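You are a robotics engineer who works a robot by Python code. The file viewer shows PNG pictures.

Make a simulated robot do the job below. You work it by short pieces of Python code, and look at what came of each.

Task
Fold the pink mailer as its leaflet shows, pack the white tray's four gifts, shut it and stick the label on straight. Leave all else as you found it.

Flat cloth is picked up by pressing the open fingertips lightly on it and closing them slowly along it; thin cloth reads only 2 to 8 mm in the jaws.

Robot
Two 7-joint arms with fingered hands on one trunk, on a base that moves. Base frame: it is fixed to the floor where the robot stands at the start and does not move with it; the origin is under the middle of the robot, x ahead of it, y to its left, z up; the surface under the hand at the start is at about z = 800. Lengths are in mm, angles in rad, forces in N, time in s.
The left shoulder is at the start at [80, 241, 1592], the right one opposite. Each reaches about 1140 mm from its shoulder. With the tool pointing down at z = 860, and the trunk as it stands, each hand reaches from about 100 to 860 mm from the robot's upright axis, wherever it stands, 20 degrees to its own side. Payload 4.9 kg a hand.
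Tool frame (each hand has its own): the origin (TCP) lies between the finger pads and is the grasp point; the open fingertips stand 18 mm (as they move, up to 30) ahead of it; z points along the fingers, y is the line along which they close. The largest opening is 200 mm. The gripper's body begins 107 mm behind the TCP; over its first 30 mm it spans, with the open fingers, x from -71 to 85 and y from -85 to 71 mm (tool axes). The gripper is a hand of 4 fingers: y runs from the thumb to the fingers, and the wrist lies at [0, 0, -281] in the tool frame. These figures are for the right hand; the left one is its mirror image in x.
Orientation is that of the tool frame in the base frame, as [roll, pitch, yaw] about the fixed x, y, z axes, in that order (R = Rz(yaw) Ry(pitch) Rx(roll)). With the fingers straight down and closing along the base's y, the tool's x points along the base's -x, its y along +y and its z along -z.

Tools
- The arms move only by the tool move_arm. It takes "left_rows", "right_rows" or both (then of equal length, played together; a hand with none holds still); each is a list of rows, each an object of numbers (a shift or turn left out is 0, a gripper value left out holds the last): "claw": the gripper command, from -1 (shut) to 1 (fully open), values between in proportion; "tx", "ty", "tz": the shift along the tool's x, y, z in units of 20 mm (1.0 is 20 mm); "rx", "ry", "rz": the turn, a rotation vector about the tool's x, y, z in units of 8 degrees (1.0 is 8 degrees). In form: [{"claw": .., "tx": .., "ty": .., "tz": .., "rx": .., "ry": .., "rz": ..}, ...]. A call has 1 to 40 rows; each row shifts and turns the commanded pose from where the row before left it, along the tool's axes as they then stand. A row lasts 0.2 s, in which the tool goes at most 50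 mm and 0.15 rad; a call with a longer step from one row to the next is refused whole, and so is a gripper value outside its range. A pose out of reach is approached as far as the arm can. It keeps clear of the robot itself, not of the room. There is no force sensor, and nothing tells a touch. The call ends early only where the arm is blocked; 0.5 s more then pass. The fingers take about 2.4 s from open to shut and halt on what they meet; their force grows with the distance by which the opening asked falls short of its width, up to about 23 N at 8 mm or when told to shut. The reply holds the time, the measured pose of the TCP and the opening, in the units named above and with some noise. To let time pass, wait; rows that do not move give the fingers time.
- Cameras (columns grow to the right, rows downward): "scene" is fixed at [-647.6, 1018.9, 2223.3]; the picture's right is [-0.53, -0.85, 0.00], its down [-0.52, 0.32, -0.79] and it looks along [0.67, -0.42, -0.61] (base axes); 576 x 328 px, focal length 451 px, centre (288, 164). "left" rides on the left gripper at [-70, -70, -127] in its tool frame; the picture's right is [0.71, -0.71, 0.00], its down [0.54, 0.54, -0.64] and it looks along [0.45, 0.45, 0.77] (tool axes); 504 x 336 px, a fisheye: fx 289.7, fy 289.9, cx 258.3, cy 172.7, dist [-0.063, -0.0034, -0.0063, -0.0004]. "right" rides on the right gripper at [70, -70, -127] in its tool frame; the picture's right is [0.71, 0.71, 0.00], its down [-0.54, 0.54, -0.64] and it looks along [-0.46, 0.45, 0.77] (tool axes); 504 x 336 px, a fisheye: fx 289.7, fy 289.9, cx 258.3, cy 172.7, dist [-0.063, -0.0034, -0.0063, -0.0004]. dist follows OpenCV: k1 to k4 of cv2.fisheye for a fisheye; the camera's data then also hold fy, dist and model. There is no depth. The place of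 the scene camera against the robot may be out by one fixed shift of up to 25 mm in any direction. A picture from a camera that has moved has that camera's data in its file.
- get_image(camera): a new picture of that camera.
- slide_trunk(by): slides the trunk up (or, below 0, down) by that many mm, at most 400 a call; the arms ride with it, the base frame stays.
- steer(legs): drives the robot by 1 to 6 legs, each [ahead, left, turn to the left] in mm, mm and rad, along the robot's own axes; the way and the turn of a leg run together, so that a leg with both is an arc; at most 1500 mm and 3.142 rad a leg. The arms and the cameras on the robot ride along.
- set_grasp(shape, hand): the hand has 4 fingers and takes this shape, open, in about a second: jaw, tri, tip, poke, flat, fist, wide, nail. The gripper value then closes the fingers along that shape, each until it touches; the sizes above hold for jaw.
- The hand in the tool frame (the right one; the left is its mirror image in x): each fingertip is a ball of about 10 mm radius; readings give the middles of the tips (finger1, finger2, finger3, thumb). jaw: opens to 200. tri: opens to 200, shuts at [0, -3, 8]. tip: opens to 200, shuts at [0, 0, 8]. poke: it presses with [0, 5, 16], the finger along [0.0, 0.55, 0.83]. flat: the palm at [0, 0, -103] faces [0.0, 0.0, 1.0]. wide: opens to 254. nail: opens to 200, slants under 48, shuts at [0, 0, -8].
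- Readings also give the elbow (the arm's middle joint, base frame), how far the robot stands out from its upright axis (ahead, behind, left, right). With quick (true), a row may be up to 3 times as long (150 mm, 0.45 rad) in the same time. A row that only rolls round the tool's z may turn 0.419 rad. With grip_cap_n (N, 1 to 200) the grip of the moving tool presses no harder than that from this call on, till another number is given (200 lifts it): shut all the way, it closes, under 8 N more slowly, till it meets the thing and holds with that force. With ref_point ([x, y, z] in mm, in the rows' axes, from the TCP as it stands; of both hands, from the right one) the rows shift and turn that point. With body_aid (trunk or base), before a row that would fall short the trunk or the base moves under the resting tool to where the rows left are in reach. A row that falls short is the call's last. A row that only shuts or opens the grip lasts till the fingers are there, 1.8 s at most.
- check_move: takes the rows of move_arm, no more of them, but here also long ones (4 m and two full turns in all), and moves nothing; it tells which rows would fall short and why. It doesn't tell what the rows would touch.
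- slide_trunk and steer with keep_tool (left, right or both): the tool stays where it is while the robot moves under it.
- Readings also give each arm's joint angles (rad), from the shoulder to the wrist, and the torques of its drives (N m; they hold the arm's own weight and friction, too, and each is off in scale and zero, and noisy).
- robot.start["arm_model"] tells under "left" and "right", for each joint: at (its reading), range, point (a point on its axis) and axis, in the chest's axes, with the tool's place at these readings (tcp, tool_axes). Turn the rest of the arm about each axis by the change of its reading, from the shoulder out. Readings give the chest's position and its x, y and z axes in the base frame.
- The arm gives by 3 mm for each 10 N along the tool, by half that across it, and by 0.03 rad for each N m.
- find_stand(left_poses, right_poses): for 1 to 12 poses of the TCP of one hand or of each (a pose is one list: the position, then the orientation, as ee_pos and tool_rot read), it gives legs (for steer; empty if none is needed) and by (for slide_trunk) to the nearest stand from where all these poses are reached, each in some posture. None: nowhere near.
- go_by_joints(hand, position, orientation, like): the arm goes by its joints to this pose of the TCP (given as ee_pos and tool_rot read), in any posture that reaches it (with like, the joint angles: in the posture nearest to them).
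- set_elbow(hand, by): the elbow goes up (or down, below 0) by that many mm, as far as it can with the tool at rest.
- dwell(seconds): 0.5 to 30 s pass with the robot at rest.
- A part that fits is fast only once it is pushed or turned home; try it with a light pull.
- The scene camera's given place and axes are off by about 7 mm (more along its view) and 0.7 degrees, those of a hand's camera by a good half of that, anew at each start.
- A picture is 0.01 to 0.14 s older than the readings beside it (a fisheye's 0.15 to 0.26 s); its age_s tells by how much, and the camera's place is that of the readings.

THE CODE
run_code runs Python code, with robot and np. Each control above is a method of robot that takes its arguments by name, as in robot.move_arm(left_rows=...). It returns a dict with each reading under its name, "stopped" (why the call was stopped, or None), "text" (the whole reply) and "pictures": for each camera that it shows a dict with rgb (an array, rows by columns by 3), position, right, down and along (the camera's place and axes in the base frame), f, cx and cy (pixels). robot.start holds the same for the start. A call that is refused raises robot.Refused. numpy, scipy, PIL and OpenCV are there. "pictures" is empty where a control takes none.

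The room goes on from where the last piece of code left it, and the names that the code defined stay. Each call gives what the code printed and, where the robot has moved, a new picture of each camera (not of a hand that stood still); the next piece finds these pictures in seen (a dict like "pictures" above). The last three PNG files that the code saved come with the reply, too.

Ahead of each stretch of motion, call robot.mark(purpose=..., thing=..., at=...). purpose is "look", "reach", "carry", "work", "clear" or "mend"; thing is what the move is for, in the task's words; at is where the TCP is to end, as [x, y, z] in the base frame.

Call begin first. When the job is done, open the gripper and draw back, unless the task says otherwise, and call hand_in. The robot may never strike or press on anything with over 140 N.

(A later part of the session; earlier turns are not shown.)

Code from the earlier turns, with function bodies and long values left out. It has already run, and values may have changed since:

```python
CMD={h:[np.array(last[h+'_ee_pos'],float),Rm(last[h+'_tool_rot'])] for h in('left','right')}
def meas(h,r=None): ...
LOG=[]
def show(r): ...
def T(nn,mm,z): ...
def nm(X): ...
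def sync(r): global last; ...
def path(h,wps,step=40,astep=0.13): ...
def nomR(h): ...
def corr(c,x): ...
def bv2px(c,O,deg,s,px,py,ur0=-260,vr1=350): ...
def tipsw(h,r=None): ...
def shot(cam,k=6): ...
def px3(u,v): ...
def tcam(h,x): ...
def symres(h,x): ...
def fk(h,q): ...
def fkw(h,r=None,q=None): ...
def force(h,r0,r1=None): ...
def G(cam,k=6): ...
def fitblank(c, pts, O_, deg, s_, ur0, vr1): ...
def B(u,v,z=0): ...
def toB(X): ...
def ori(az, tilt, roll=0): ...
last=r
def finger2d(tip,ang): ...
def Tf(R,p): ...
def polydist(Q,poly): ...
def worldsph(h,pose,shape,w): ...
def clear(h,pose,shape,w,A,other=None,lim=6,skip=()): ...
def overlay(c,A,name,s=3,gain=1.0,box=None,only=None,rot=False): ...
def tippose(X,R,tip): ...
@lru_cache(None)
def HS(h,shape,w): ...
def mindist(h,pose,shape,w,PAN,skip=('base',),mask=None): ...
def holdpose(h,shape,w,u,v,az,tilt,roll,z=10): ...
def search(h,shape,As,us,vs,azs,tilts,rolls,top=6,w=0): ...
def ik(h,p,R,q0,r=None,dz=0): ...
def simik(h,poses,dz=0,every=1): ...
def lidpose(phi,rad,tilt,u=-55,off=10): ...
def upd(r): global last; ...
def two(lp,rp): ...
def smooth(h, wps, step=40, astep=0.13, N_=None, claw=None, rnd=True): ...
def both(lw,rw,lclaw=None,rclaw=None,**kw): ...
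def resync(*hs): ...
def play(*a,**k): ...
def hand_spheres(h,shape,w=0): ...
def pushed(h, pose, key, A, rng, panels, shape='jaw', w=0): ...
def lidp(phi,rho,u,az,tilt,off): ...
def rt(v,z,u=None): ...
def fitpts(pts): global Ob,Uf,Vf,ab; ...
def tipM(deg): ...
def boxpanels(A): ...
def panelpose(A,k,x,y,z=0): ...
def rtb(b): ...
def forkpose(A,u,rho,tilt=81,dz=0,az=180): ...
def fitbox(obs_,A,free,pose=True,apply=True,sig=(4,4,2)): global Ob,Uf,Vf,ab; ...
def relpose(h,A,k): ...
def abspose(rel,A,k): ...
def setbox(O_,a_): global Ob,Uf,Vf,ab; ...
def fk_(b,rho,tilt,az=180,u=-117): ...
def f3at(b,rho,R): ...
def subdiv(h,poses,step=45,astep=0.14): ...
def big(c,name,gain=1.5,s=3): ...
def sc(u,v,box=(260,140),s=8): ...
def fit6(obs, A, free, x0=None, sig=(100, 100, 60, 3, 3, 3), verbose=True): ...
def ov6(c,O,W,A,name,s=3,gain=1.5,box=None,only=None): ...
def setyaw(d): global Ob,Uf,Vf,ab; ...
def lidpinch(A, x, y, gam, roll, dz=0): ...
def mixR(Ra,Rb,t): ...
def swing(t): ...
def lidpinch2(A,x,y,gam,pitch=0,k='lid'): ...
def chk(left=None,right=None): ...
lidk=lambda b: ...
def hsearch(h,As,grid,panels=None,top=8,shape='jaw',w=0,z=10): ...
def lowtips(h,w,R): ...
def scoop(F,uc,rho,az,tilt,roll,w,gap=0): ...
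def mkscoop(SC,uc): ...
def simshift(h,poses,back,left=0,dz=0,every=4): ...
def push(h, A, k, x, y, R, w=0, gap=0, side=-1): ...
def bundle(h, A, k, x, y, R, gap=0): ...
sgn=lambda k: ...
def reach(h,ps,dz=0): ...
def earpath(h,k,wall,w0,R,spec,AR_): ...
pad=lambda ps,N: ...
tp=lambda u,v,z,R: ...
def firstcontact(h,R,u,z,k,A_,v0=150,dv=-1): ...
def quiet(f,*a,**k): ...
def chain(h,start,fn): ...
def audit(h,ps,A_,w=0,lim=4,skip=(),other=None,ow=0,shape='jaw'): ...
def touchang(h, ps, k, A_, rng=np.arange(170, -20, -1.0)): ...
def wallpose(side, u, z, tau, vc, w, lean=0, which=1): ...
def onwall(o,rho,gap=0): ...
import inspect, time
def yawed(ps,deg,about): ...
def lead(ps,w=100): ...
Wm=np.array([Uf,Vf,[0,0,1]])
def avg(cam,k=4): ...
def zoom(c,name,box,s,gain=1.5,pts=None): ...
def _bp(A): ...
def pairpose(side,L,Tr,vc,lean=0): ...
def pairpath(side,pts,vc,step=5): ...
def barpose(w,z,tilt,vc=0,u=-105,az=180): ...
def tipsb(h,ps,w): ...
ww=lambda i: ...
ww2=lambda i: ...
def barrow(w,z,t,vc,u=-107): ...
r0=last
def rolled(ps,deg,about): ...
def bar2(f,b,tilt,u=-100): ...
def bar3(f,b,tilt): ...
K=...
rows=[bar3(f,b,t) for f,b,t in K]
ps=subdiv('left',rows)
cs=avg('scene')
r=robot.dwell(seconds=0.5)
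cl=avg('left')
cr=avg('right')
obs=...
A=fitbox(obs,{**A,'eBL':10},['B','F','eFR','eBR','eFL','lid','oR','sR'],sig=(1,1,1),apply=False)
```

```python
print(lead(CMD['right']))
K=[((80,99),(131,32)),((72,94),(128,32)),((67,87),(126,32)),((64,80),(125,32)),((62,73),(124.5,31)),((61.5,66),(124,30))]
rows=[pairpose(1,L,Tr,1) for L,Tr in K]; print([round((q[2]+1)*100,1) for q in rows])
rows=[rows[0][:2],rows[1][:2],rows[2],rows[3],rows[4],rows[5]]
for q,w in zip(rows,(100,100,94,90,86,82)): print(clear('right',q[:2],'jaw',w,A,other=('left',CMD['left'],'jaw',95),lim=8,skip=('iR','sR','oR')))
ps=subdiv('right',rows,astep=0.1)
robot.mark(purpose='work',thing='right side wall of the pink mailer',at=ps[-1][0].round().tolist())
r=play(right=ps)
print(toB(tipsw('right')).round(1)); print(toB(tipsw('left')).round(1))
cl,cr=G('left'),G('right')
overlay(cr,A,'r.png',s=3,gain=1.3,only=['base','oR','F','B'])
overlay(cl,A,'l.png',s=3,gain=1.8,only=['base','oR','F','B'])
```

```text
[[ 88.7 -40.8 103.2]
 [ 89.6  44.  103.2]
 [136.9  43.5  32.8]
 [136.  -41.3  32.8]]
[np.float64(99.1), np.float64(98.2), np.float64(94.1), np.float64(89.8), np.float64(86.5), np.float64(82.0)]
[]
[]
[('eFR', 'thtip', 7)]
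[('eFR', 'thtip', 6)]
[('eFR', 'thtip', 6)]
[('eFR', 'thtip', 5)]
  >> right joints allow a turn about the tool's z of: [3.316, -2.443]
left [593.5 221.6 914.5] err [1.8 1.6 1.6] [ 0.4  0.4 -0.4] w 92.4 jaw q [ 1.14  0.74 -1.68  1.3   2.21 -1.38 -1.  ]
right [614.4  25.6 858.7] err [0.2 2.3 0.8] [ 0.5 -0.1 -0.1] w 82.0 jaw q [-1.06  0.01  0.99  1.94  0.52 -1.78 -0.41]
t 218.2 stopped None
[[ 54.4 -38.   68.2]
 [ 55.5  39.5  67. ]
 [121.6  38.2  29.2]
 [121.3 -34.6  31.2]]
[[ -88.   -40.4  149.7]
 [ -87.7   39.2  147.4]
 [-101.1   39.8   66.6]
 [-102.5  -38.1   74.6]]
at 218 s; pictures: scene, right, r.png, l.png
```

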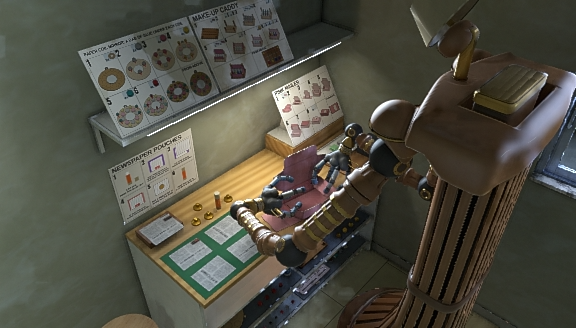

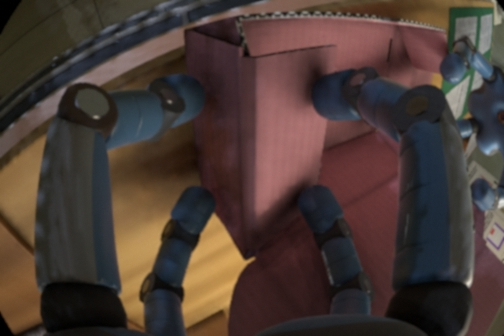

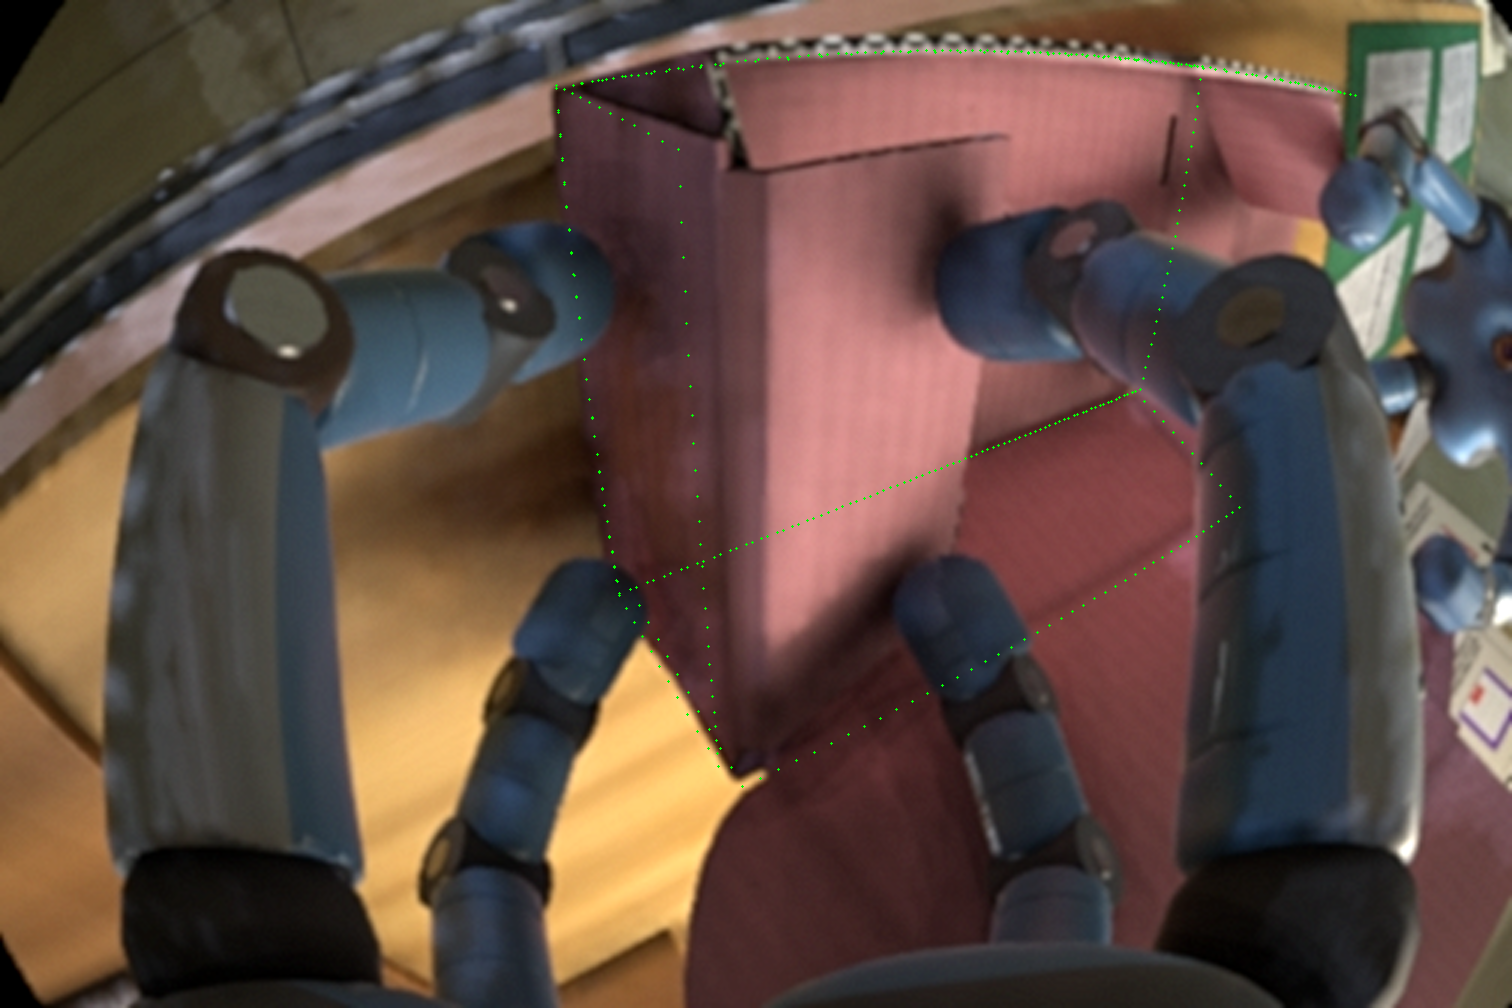

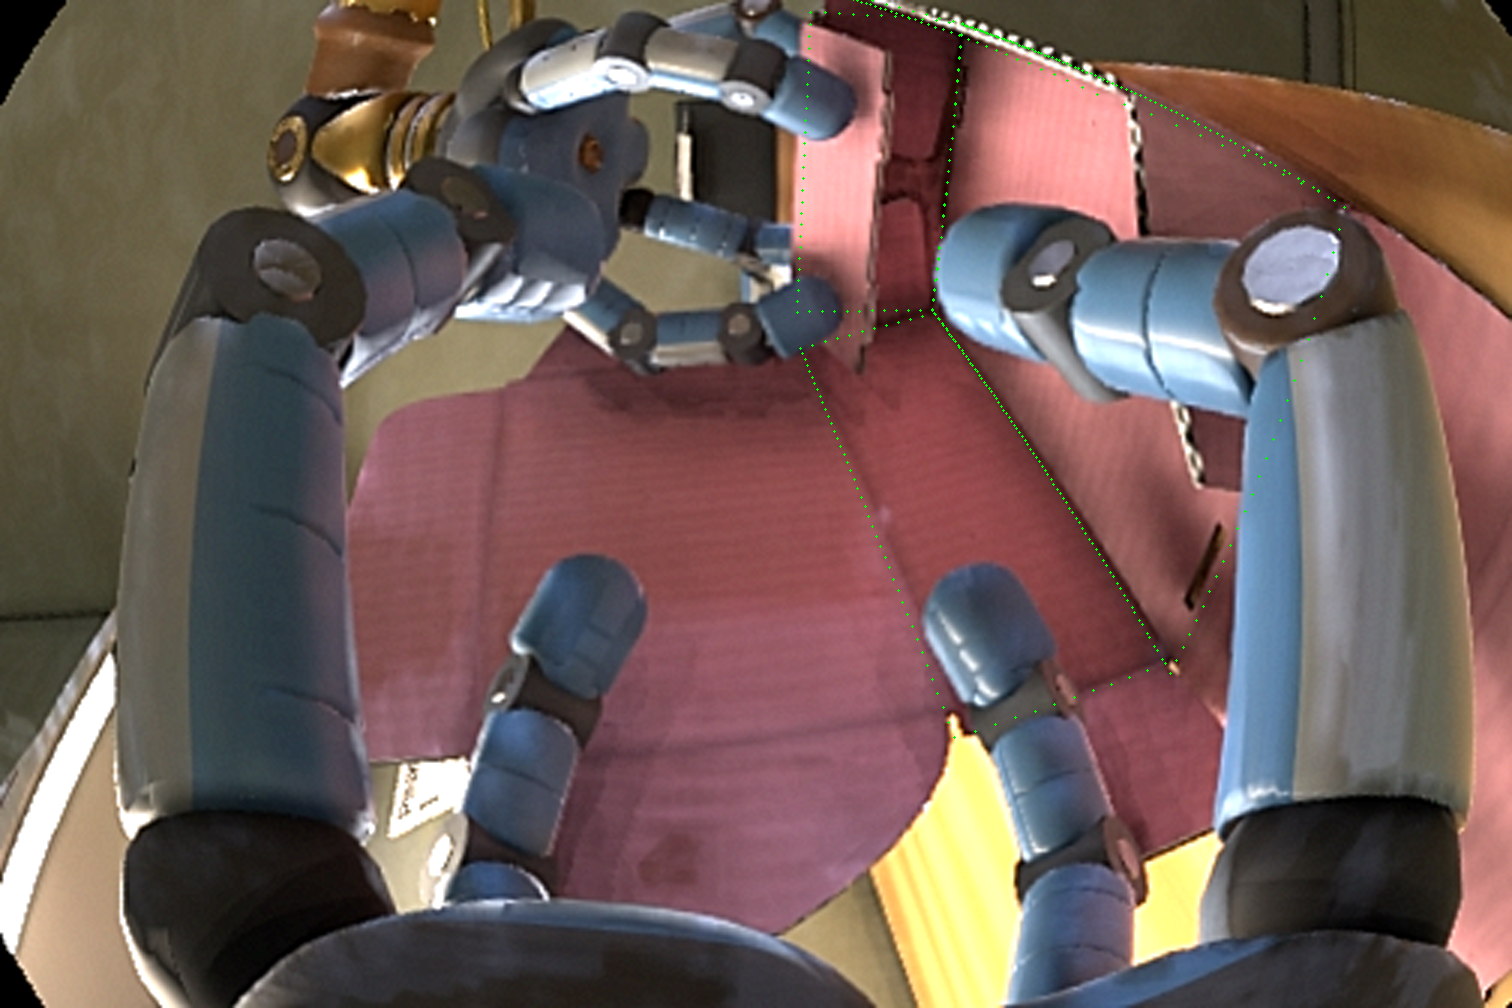

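```python
cl=avg('left'); cr=avg('right')
obs=[(cl,('base',-106,67.5),(1170,663)),(cl,('base',-102.4,49),(1190,605)),(cl,('base',-102.4,21.5),(1221,526)),(cl,('F',106,63.5),(1133,93)),(cl,('iR',64,61),(887,55)),(cl,('iR',-64,61),(862,372)),(cl,('iR',64,0),(806,20)),(cl,('lid',98.5,130),(508,388)),(cl,('B',-106,63.5),(955,722)),
(cr,('oR',68,62.5),(722,140)),(cr,('oR',68,0),(557,90)),(cr,('B',106,63.5),(738,778)),(cr,('iR',64,61),(1006,135)),(cr,('iR',64,0),(765,172)),(cr,('F',-106,63.5),(718,55)),(cr,('F',106,63.5),(1340,98)),(cr,('base',-102.4,-49),(1174,117)),(cr,('base',-102.4,-21.5),(1166,183))]
A=fitbox(obs,{**A,'sR':45,'iR':55},['B','F','lid','oR','sR','iR'],sig=(2,2,1),apply=True)
overlay(cr,A,'r.png',s=3,gain=1.6,only=['base','oR','sR','iR','F','B','eFR'])
print(toB(tipsw('right')).round(1)); print(boxpanels(A)['iR'][0][:3,3])
```

```text
d [ 0.5  0.4 -0.2] {'B': 81.6, 'F': 78.3, 'lid': 3.2, 'oR': 91.6, 'sR': 51.7, 'iR': 51.7} res [-2.1, 0.1, -3.0, 0.8, -2.0, 0.9, -5.8, -0.4, 0.4, -3.0, -0.7, 3.5, -1.3, 1.3, -1.0, 0.2, -0.7, 0.2, -1.9, 0.5, -0.4, -0.9, 0.7, -0.1, -0.2, -3.2, 0.9, 0.2, -0.1, -0.0, 4.7, -1.6, 3.7, -0.7, 2.6, 1.0]
[615.1 -41.5 803. ] 4.98
[[ 54.1 -38.2  68.2]
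 [ 54.8  39.3  67. ]
 [120.9  38.3  29.2]
 [121.  -34.5  31.2]]
[ 1.00990390e+02 -1.88951304e-15  6.75639526e+01]
at 218 s; pictures: r.png
```

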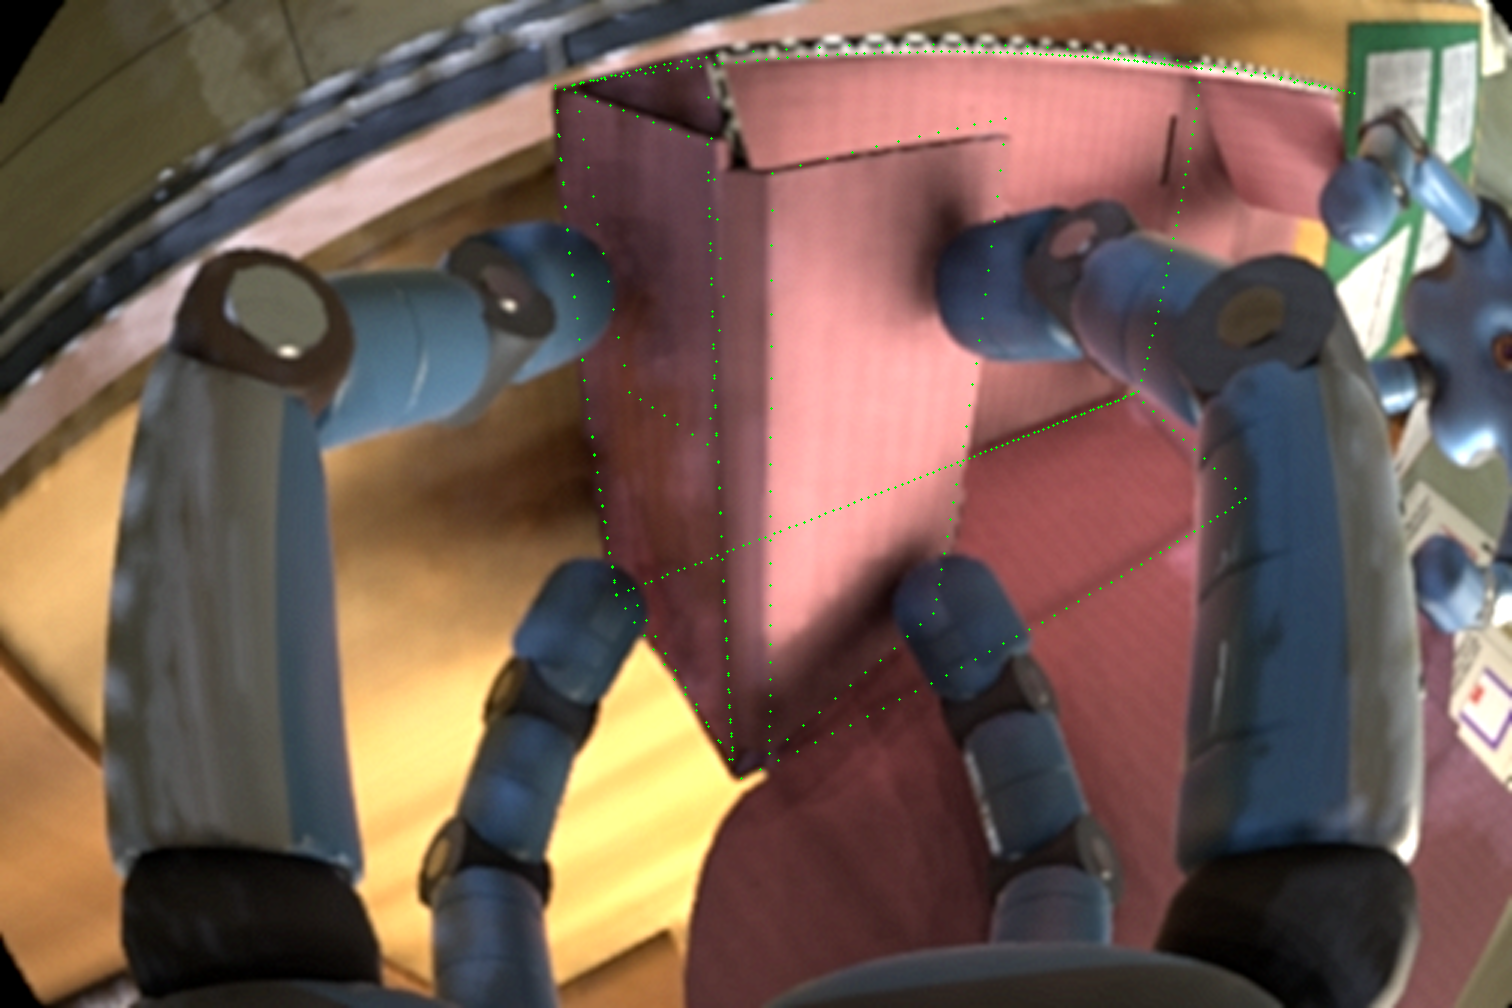

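```python
A['eFR']=92;A['eBR']=92
pts=[((61.5,66),(124,30)),((66,52),(125,30)),((73,40),(125,30)),((81,33),(125,30))]
rows=pairpath(1,pts,0,step=6.5); print([round((q[2]+1)*100,1) for q in rows])
for q in rows: 
    c=clear('right',q[:2],'jaw',int((q[2]+1)*100),A,other=('left',CMD['left'],'jaw',95),lim=6,skip=('iR','sR','oR','eFR','eBR'))
    if c: print(c)
ps=subdiv('right',rows,astep=0.1)
print(chk(right=ps))
for q in (rows[2],rows[-1]): print(reach('right',q))
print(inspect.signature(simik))
```

```text
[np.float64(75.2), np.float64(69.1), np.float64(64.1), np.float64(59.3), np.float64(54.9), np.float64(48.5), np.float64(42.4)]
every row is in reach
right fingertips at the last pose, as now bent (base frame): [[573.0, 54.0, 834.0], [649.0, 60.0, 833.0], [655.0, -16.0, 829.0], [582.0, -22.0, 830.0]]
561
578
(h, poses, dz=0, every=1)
at 218 s; pictures: scene
```

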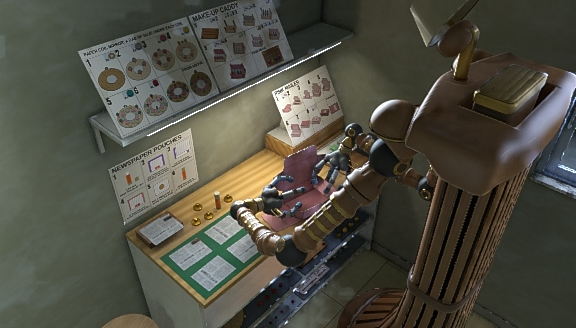

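```python
robot.mark(purpose='work',thing='right side wall of the pink mailer',at=ps[-1][0].round().tolist())
r=play(right=ps)
print(toB(tipsw('right')).round(1)); print(toB(tipsw('left')).round(1)); print(r['right_fingertips'])
time.sleep(0.6)
cl,cr=G('left'),G('right')
overlay(cr,A,'r.png',s=3,gain=1.5,only=['base'])
overlay(cl,A,'l.png',s=3,gain=1.8,only=['base'])
```

```text
>> right joints allow a turn about the tool's z of: [4.712, -2.618]
left [593.  222.1 914.1] err [1.3 2.1 1.2] [ 0.3  0.3 -0.1] w 92.5 jaw q [ 1.13  0.74 -1.68  1.3   2.21 -1.38 -1.  ]
right [614.1  27.7 860.8] err [ 0.3 11.7 18.3] [3.7 0.2 0.4] w 74.8 jaw q [-1.07  0.16  0.87  1.91  0.   -1.96 -0.42]
t 220.2 stopped None
[[ 55.5 -34.3  57. ]
 [ 55.8  33.4  56.9]
 [116.5  27.   49.5]
 [117.7 -24.6  49.5]]
[[ -88.7  -41.6  149.2]
 [ -89.1   38.   147.1]
 [-102.4   38.7   66.3]
 [-103.1  -39.2   74.1]]
[[50.6, 0.6, 5.5], [2.2, 47.9, 5.7], [-36.2, -0.1, 5.0], [-0.3, -37.2, 4.8]]
at 220 s; pictures: scene, right, r.png, l.png
```

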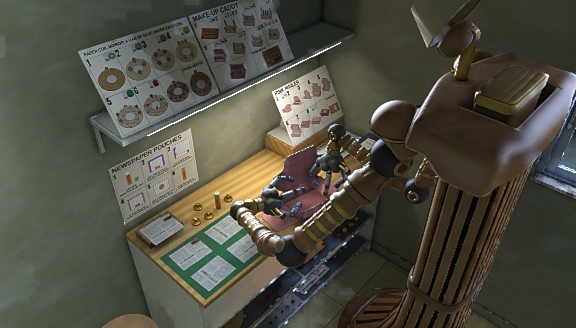

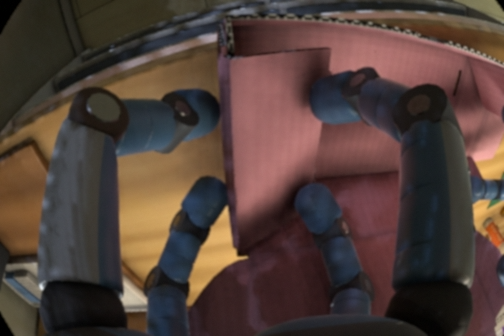

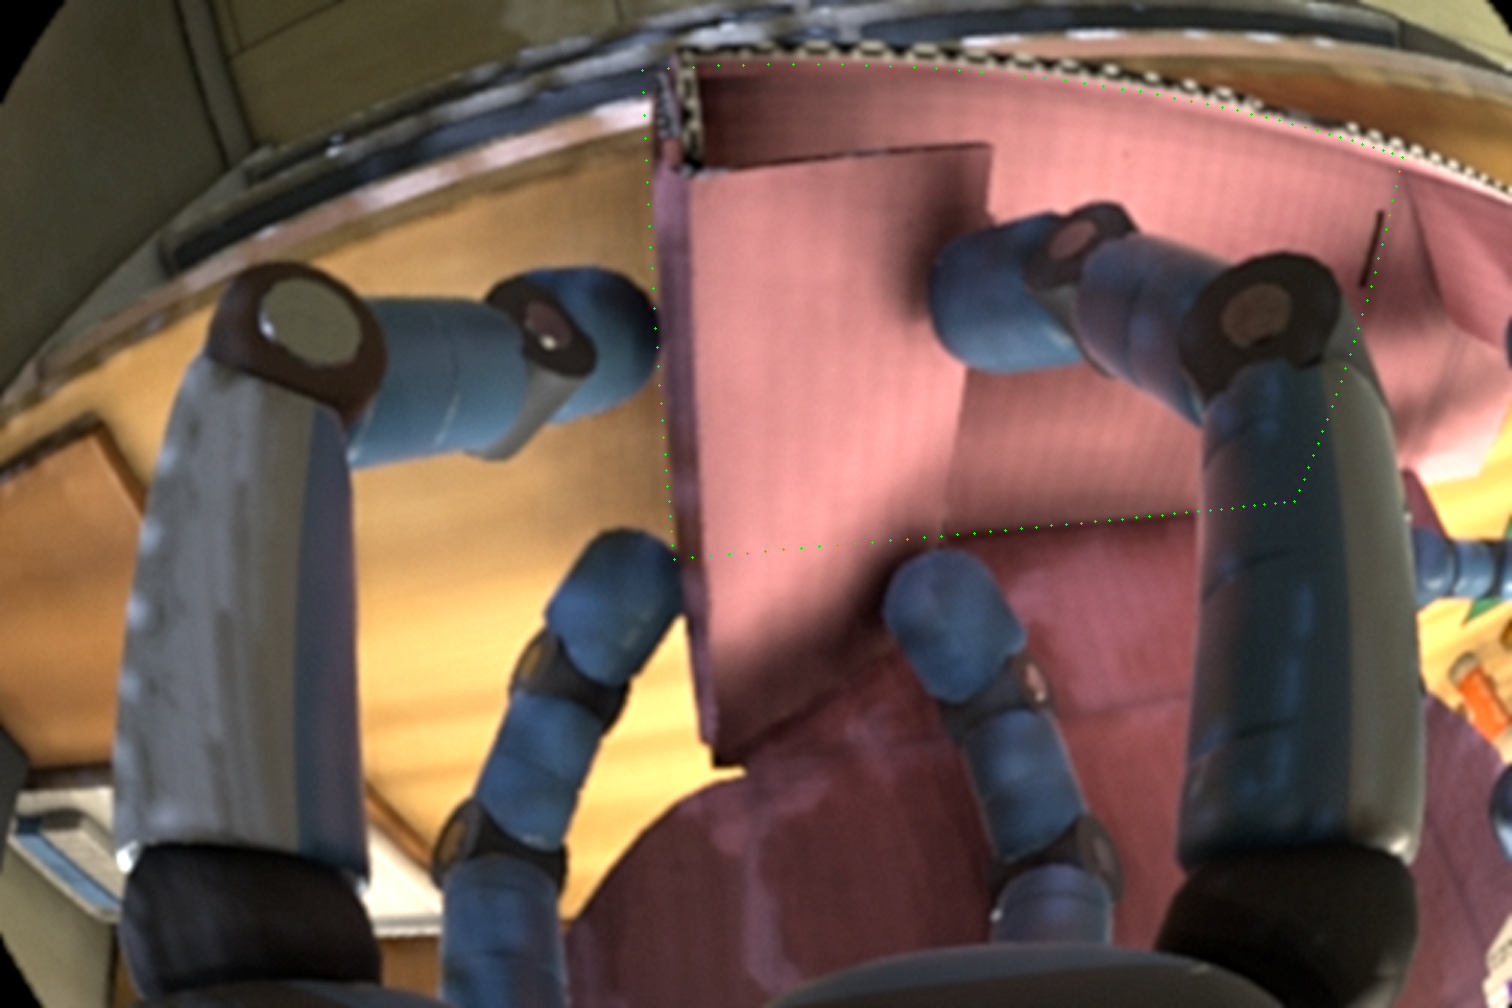

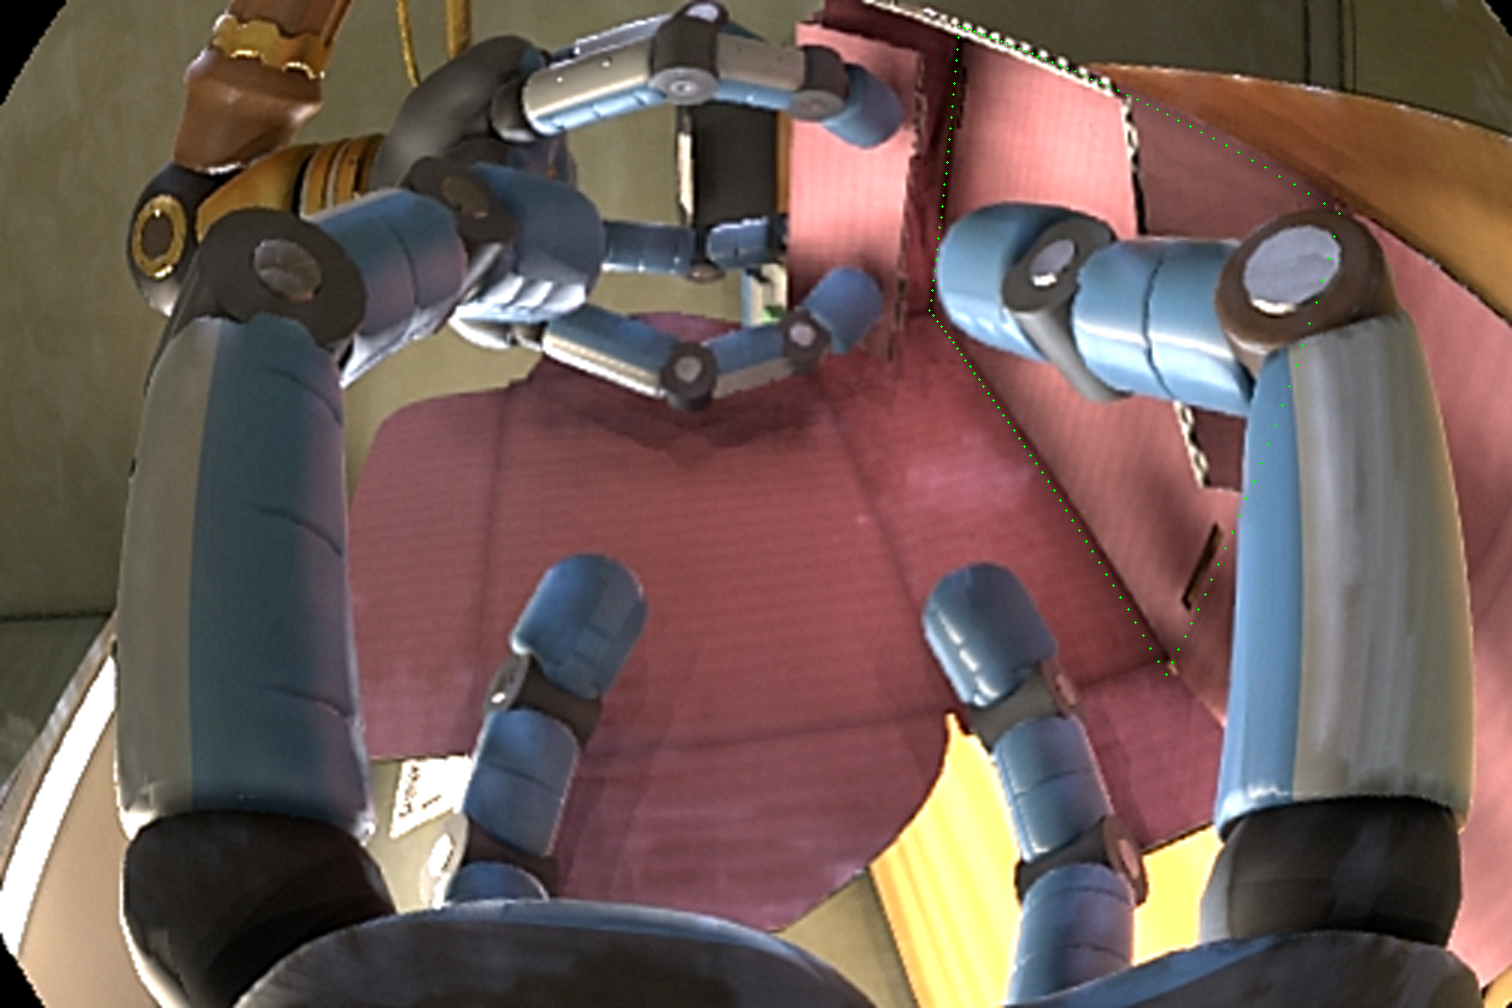

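```python
print(Wm@force('right',LOG[-2]), LOG[-2]['right_joint torques'], last['right_joint torques'])
print(last['text'])
cl=avg('left'); cr=avg('right')
zoom(cr,'r.png',(195,5,345,90),10,2.0)
zoom(cr,'z.png',(215,170,335,275),10,3.0)
zoom(cl,'l.png',(250,0,340,135),9,2.6)
```

```text
[-10.28532212  -5.58678342  39.4       ] [-0.28, 5.43, 3.8, 13.31, 0.1, 0.08, -0.39] [6.31, -12.24, 10.3, -3.14, -6.41, -1.84, -0.5]
time: 220.2
left_ee_pos: [593.0, 222.1, 914.1]
left_tool_rot: [1.819, 0.8, 0.264]
left_grip_width: 92.5
left_shape: jaw
left_fingertips: [[-55.8, -0.7, 8.3], [0.4, 55.8, 8.0], [60.5, 0.1, 8.7], [1.5, -51.4, 6.9]]
left_joint angles: [1.129, 0.742, -1.676, 1.297, 2.211, -1.377, -0.998]
left_joint torques: [-1.36, 18.57, 6.59, 7.88, -0.06, -0.02, -0.13]
left_elbow: [180.1, 495.4, 1103.4]
right_ee_pos: [614.1, 27.7, 860.8]
right_tool_rot: [3.046, -0.091, 2.454]
right_grip_width: 74.8
right_shape: jaw
right_fingertips: [[50.6, 0.6, 5.5], [2.2, 47.9, 5.7], [-36.2, -0.1, 5.0], [-0.3, -37.2, 4.8]]
right_joint angles: [-1.066, 0.162, 0.866, 1.909, 0.0, -1.965, -0.422]
right_joint torques: [6.31, -12.24, 10.3, -3.14, -6.41, -1.84, -0.5]
right_elbow: [262.4, -169.1, 998.0]
right joints allow a turn about the tool's z of: [4.712, -2.618]
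trunk travel left (down, up): [-454.0, 386.0]
robot x, y, heading: [65.9, -44.6, 0.253]
stands out: [676.0, 300.0, 586.0, 343.0]
chest position: [65.8, -40.0, 1435.3]
chest axes: [[0.968, 0.2509, -0.0003], [-0.2509, 0.968, -0.0029], [-0.0004, 0.0029, 1.0]]
at 220 s; pictures: r.png, z.png, l.png
```

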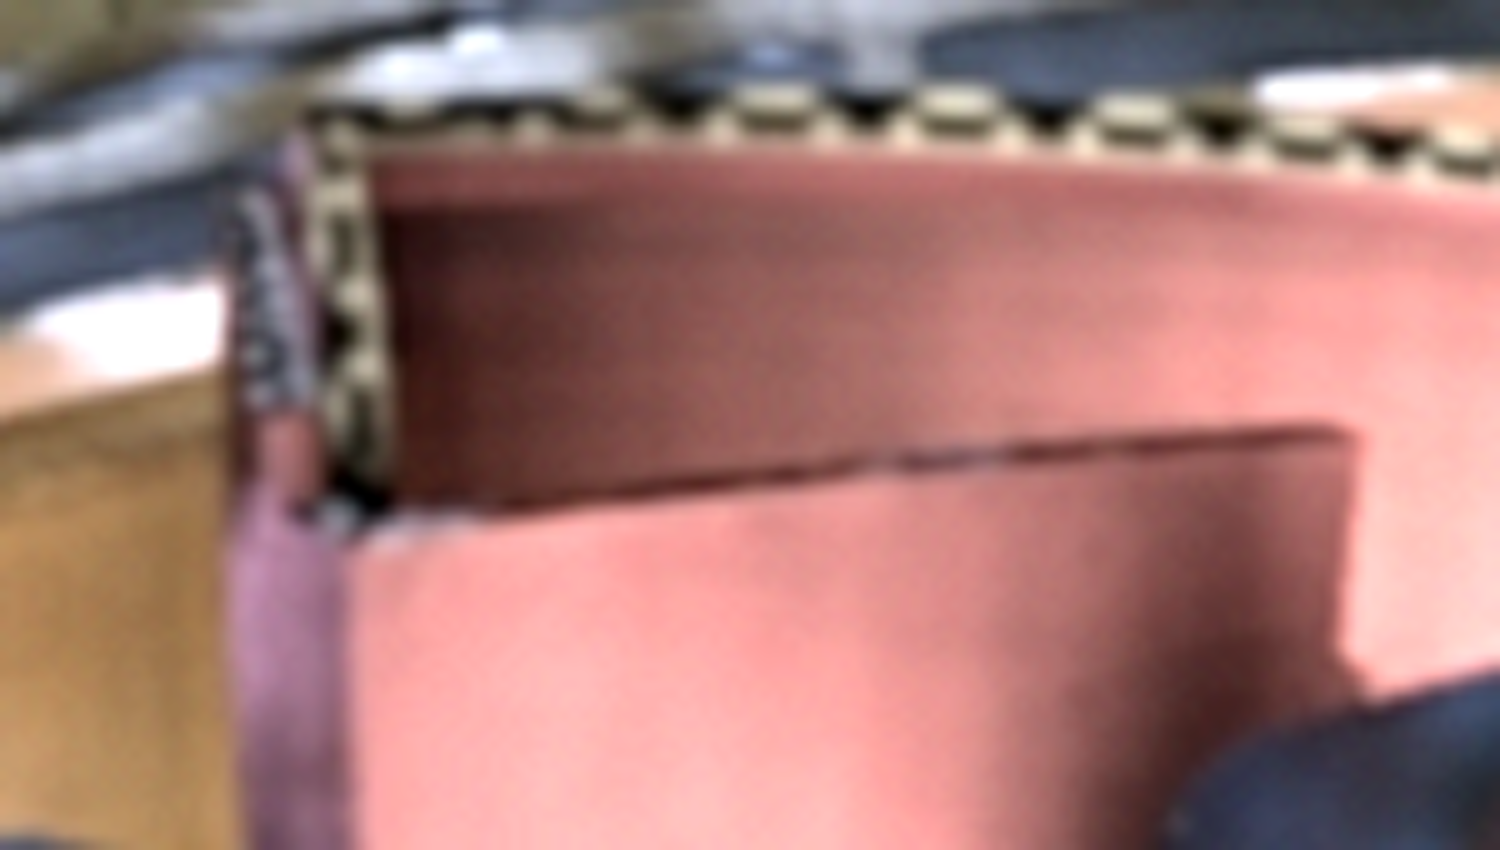

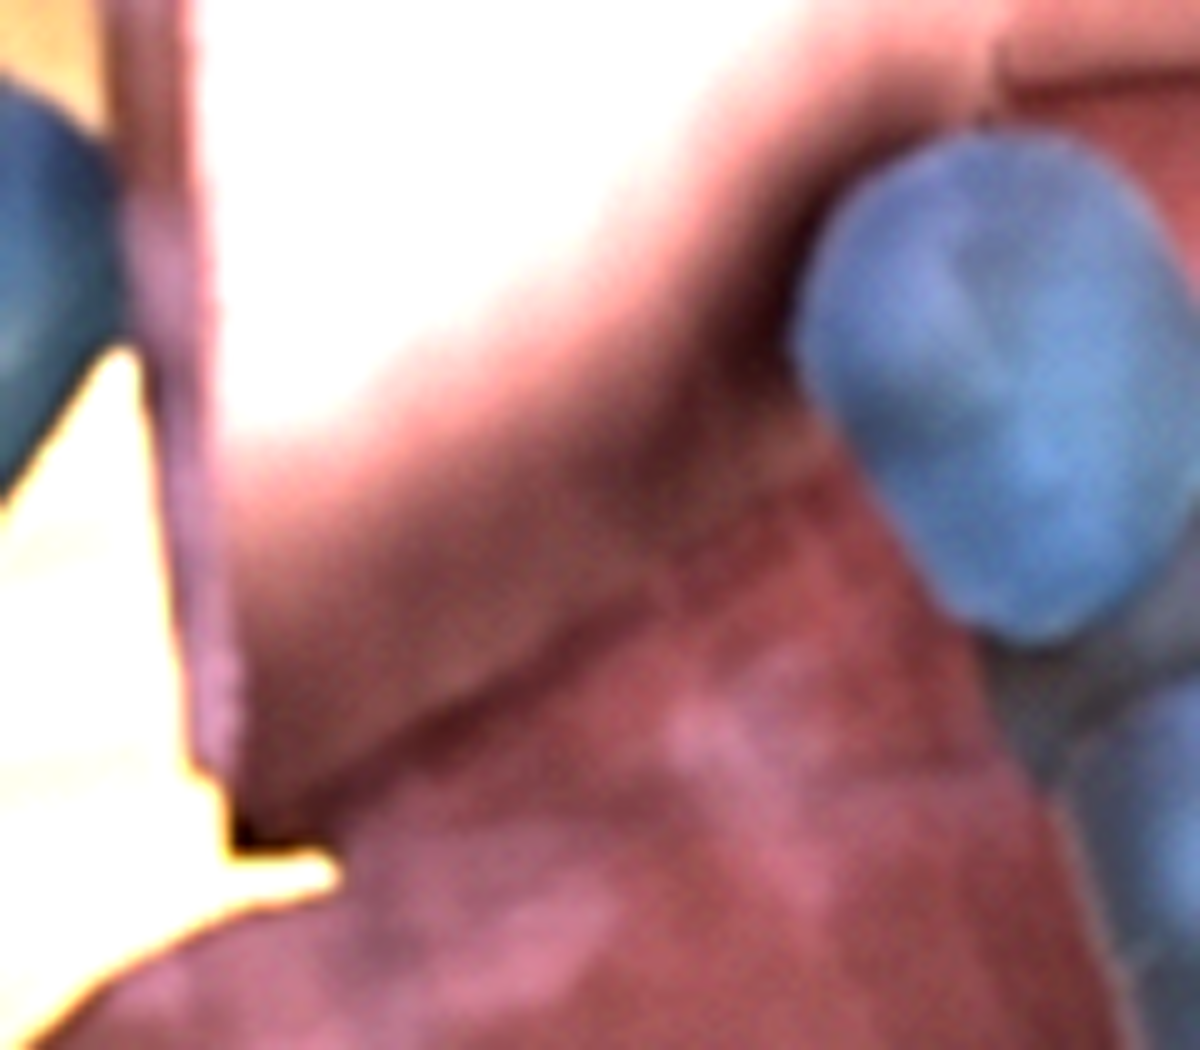

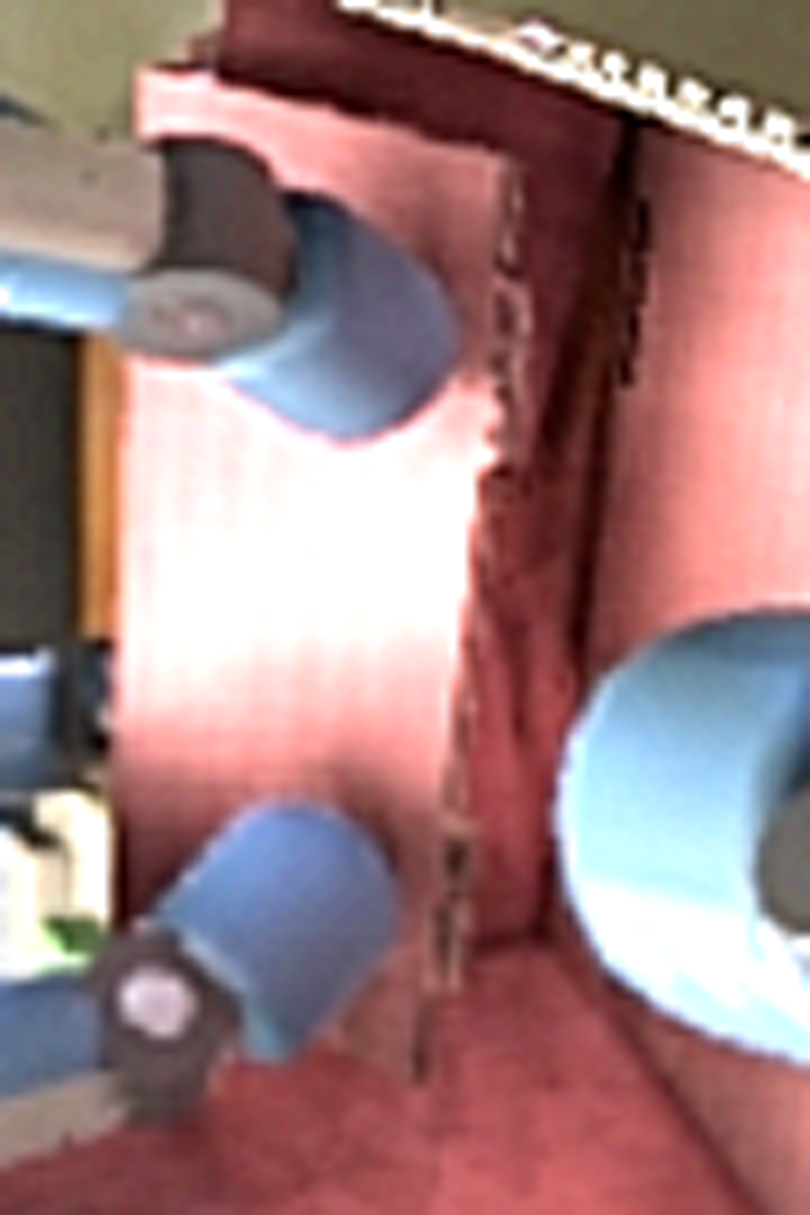

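```python
q1=pairpose(1,(63,56),(126,40),0); q2=pairpose(1,(63,71),(127,34),0)
print(q1[2],q2[2])
ps=smooth('right',[q1[:2],q2[:2]],step=14,astep=0.12,claw=q2[2])
robot.mark(purpose='mend',thing='right side wall of the pink mailer',at=ps[-1][0].round().tolist())
r=play(right=ps)
print(toB(tipsw('right')).round(1)); print(toB(tipsw('left')).round(1)); print(r['right_fingertips'], Wm@force('right',LOG[-3]))
time.sleep(0.6)
cl,cr=G('left'),G('right')
overlay(cr,A,'r.png',s=3,gain=1.5,only=['base','oR','F','B'])
overlay(cl,A,'l.png',s=3,gain=1.8,only=['base','F','B'])
```

```text
-0.2807611844574883 -0.15453359690518997
  >> right joints allow a turn about the tool's z of: [5.061, -2.443]
left [593.5 221.2 915.4] err [1.8 1.2 2.5] [ 0.3  0.3 -0.2] w 92.8 jaw q [ 1.14  0.74 -1.68  1.3   2.21 -1.38 -1.  ]
right [615.2  22.3 859.8] err [ 1.8  1.8 -2.6] [-0.4 -0.1  0.1] w 84.3 jaw q [-1.02  0.01  0.96  1.95  0.51 -1.8  -0.4 ]
t 221.5 stopped None
[[ 60.  -35.3  70.6]
 [ 59.4  38.6  71.9]
 [122.1  29.8  36.8]
 [120.1 -27.4  37.9]]
[[ -87.8  -41.3  150.5]
 [ -88.1   38.4  148.4]
 [-101.4   39.1   67.6]
 [-102.3  -38.8   75.4]]
[[54.1, 1.6, 6.5], [2.5, 54.6, 5.7], [-41.9, -2.6, 5.1], [0.2, -41.3, 5.2]] [ 2.3867202  -1.49785403 -3.4       ]
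at 222 s; pictures: scene, right, r.png, l.png
```

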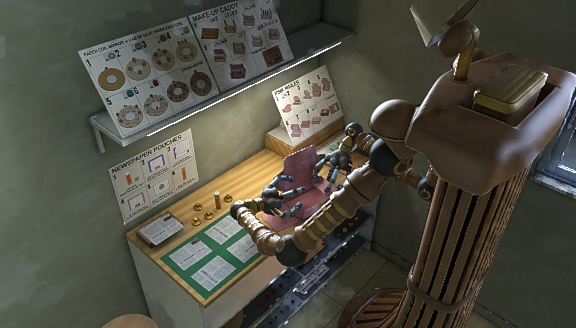

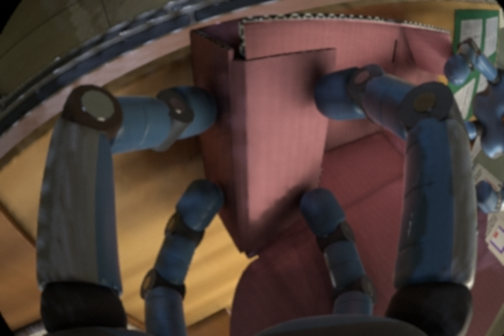

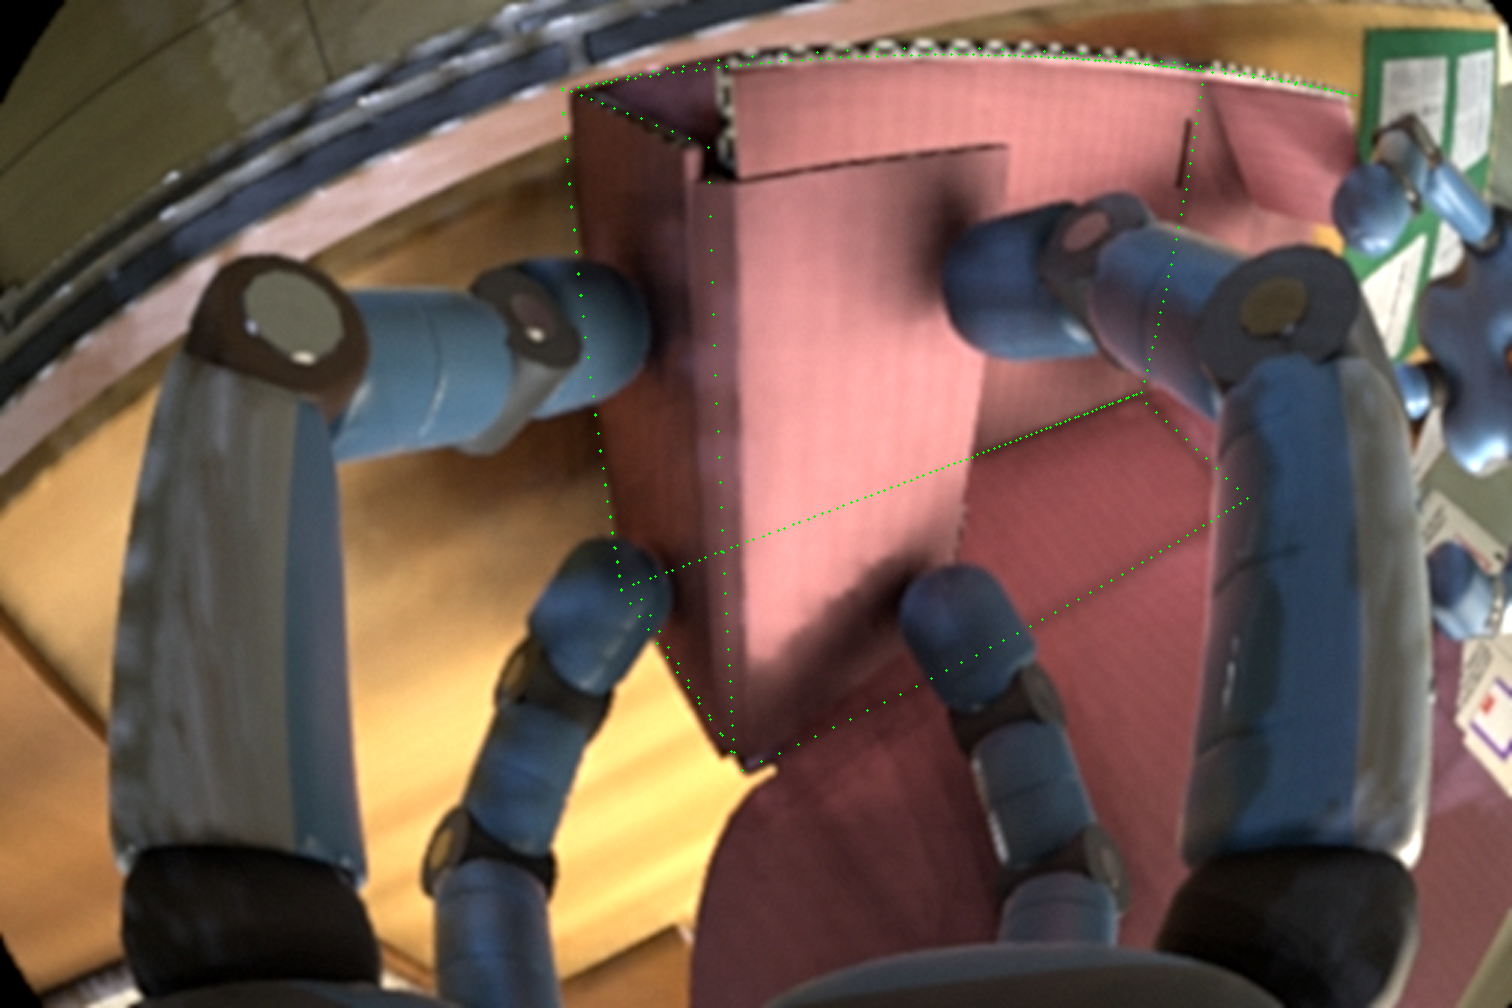

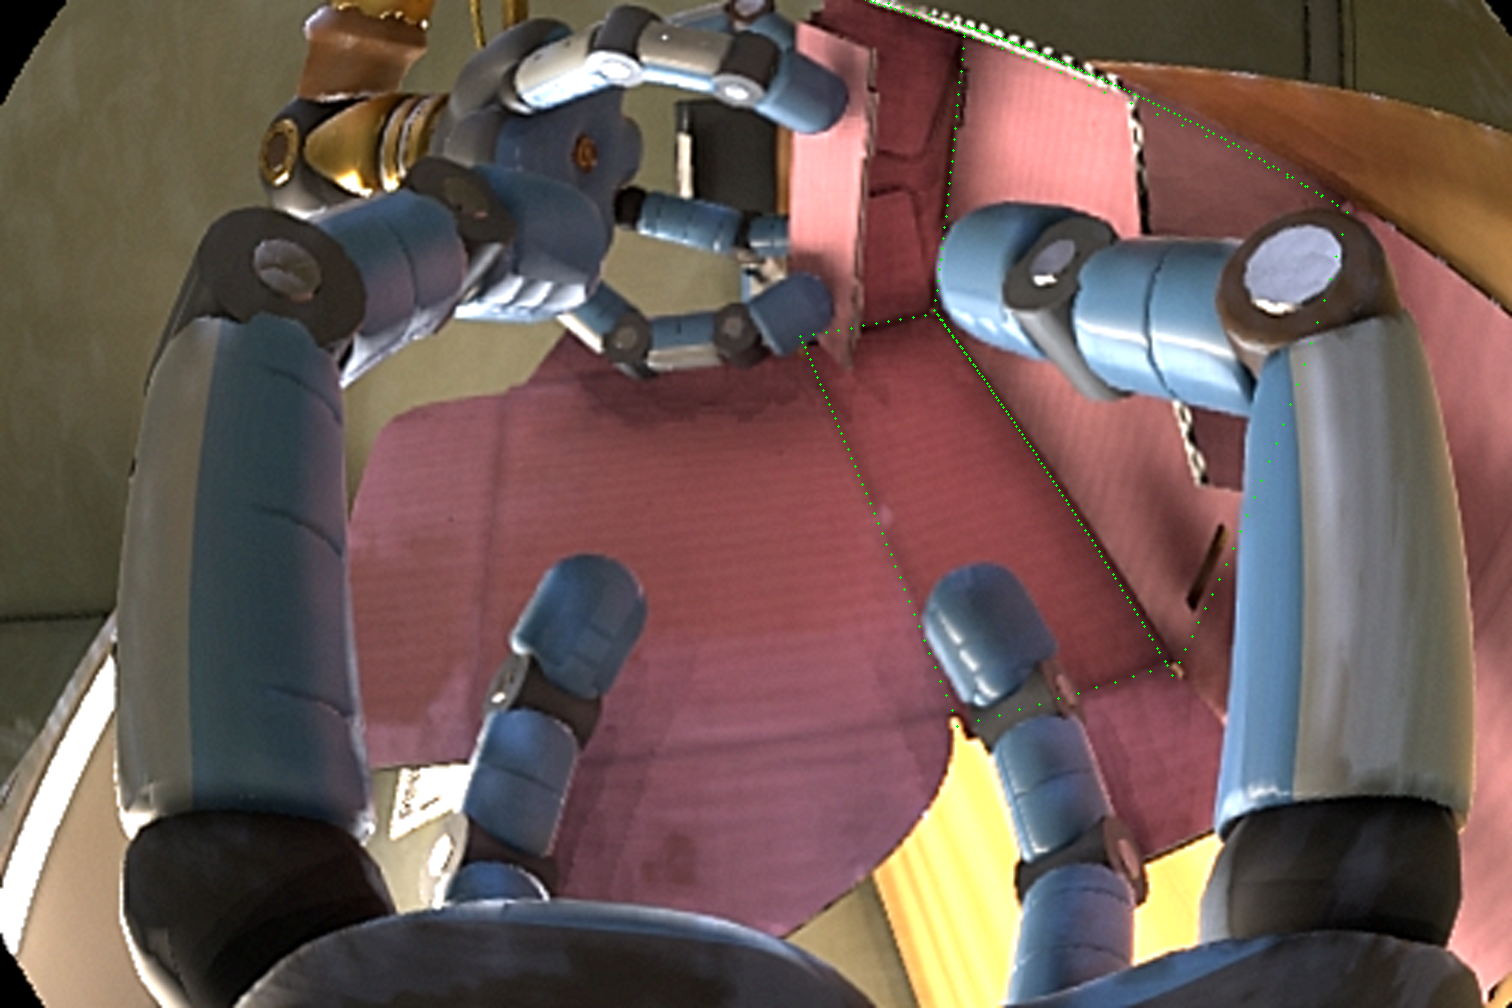

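```python
cl=avg('left',6); cr=avg('right',6)
obs=[(cl,('base',-106,67.5),(1172,663)),(cl,('base',-102.4,49),(1191,607)),(cl,('base',-102.4,21.5),(1223,526)),(cl,('F',106,63.5),(1135,95)),(cl,('iR',64,61),(872,48)),(cl,('iR',-64,61),(851,370)),(cl,('iR',64,0),(798,22)),(cl,('lid',98.5,130),(508,388)),(cl,('B',-106,63.5),(957,722)),(cl,('eFR',7.6,64),(921,157)),(cl,('eBR',-7.6,64),(910,191)),
(cr,('oR',68,62.5),(696,152)),(cr,('oR',68,0),(572,92)),(cr,('B',106,63.5),(747,772)),(cr,('oR',-68,62.5),(724,755)),(cr,('iR',64,61),(1005,146)),(cr,('iR',64,0),(735,182)),(cr,('F',-106,63.5),(728,66)),(cr,('F',106,63.5),(1348,100)),(cr,('base',-102.4,-49),(1188,120)),(cr,('base',-102.4,-21.5),(1180,186))]
A=fitbox(obs,A,['B','F','lid','oR','sR','iR','eFR','eBR'],sig=(2,2,1),apply=True)
overlay(cr,A,'r.png',s=12,gain=1.9,only=['oR','sR','iR','F','eFR'],box=(180,5,300,85))
overlay(cl,A,'l.png',s=10,gain=2.8,only=['oR','sR','iR','eBR','eFR'],box=(240,0,340,130))
print(boxpanels(A)['iR'][0][:3,3])
for k,x,y in[('eFR',57,35),('eFR',44,63),('eFR',60,0),('eBR',-57,35)]: print(k,toB(panelpose(A,k,x,y)[0]).round(1))
```

```text
d [-0.9 -0.5  0.1] {'B': 79.6, 'F': 79.2, 'lid': 6.9, 'oR': 88.1, 'sR': 29.9, 'iR': 74.6, 'eFR': 96.7, 'eBR': 92.8} res [-0.7, 1.0, -1.4, 1.1, -0.6, 1.5, -4.9, 0.1, 0.0, -1.7, -1.2, 2.4, -0.8, 0.1, -0.2, 0.0, 0.4, 2.6, -1.3, 2.7, 1.2, -1.1, -1.0, -0.6, -1.3, -1.3, -0.4, -0.2, -0.2, 0.1, -0.6, -3.7, 0.9, 0.2, -0.5, -0.3, 2.6, -1.0, 0.0, -1.5, -1.1, -0.0]
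[614.8 -40.5 803. ] 5.04
[ 1.07608144e+02 -4.20076350e-16  6.99694497e+01]
eFR [101.9 -44.   62.5]
eFR [ 98.7 -14.3  55. ]
eFR [106.  -78.8  58.9]
eBR [104.3  43.4  62.4]
at 222 s; pictures: r.png, l.png
```

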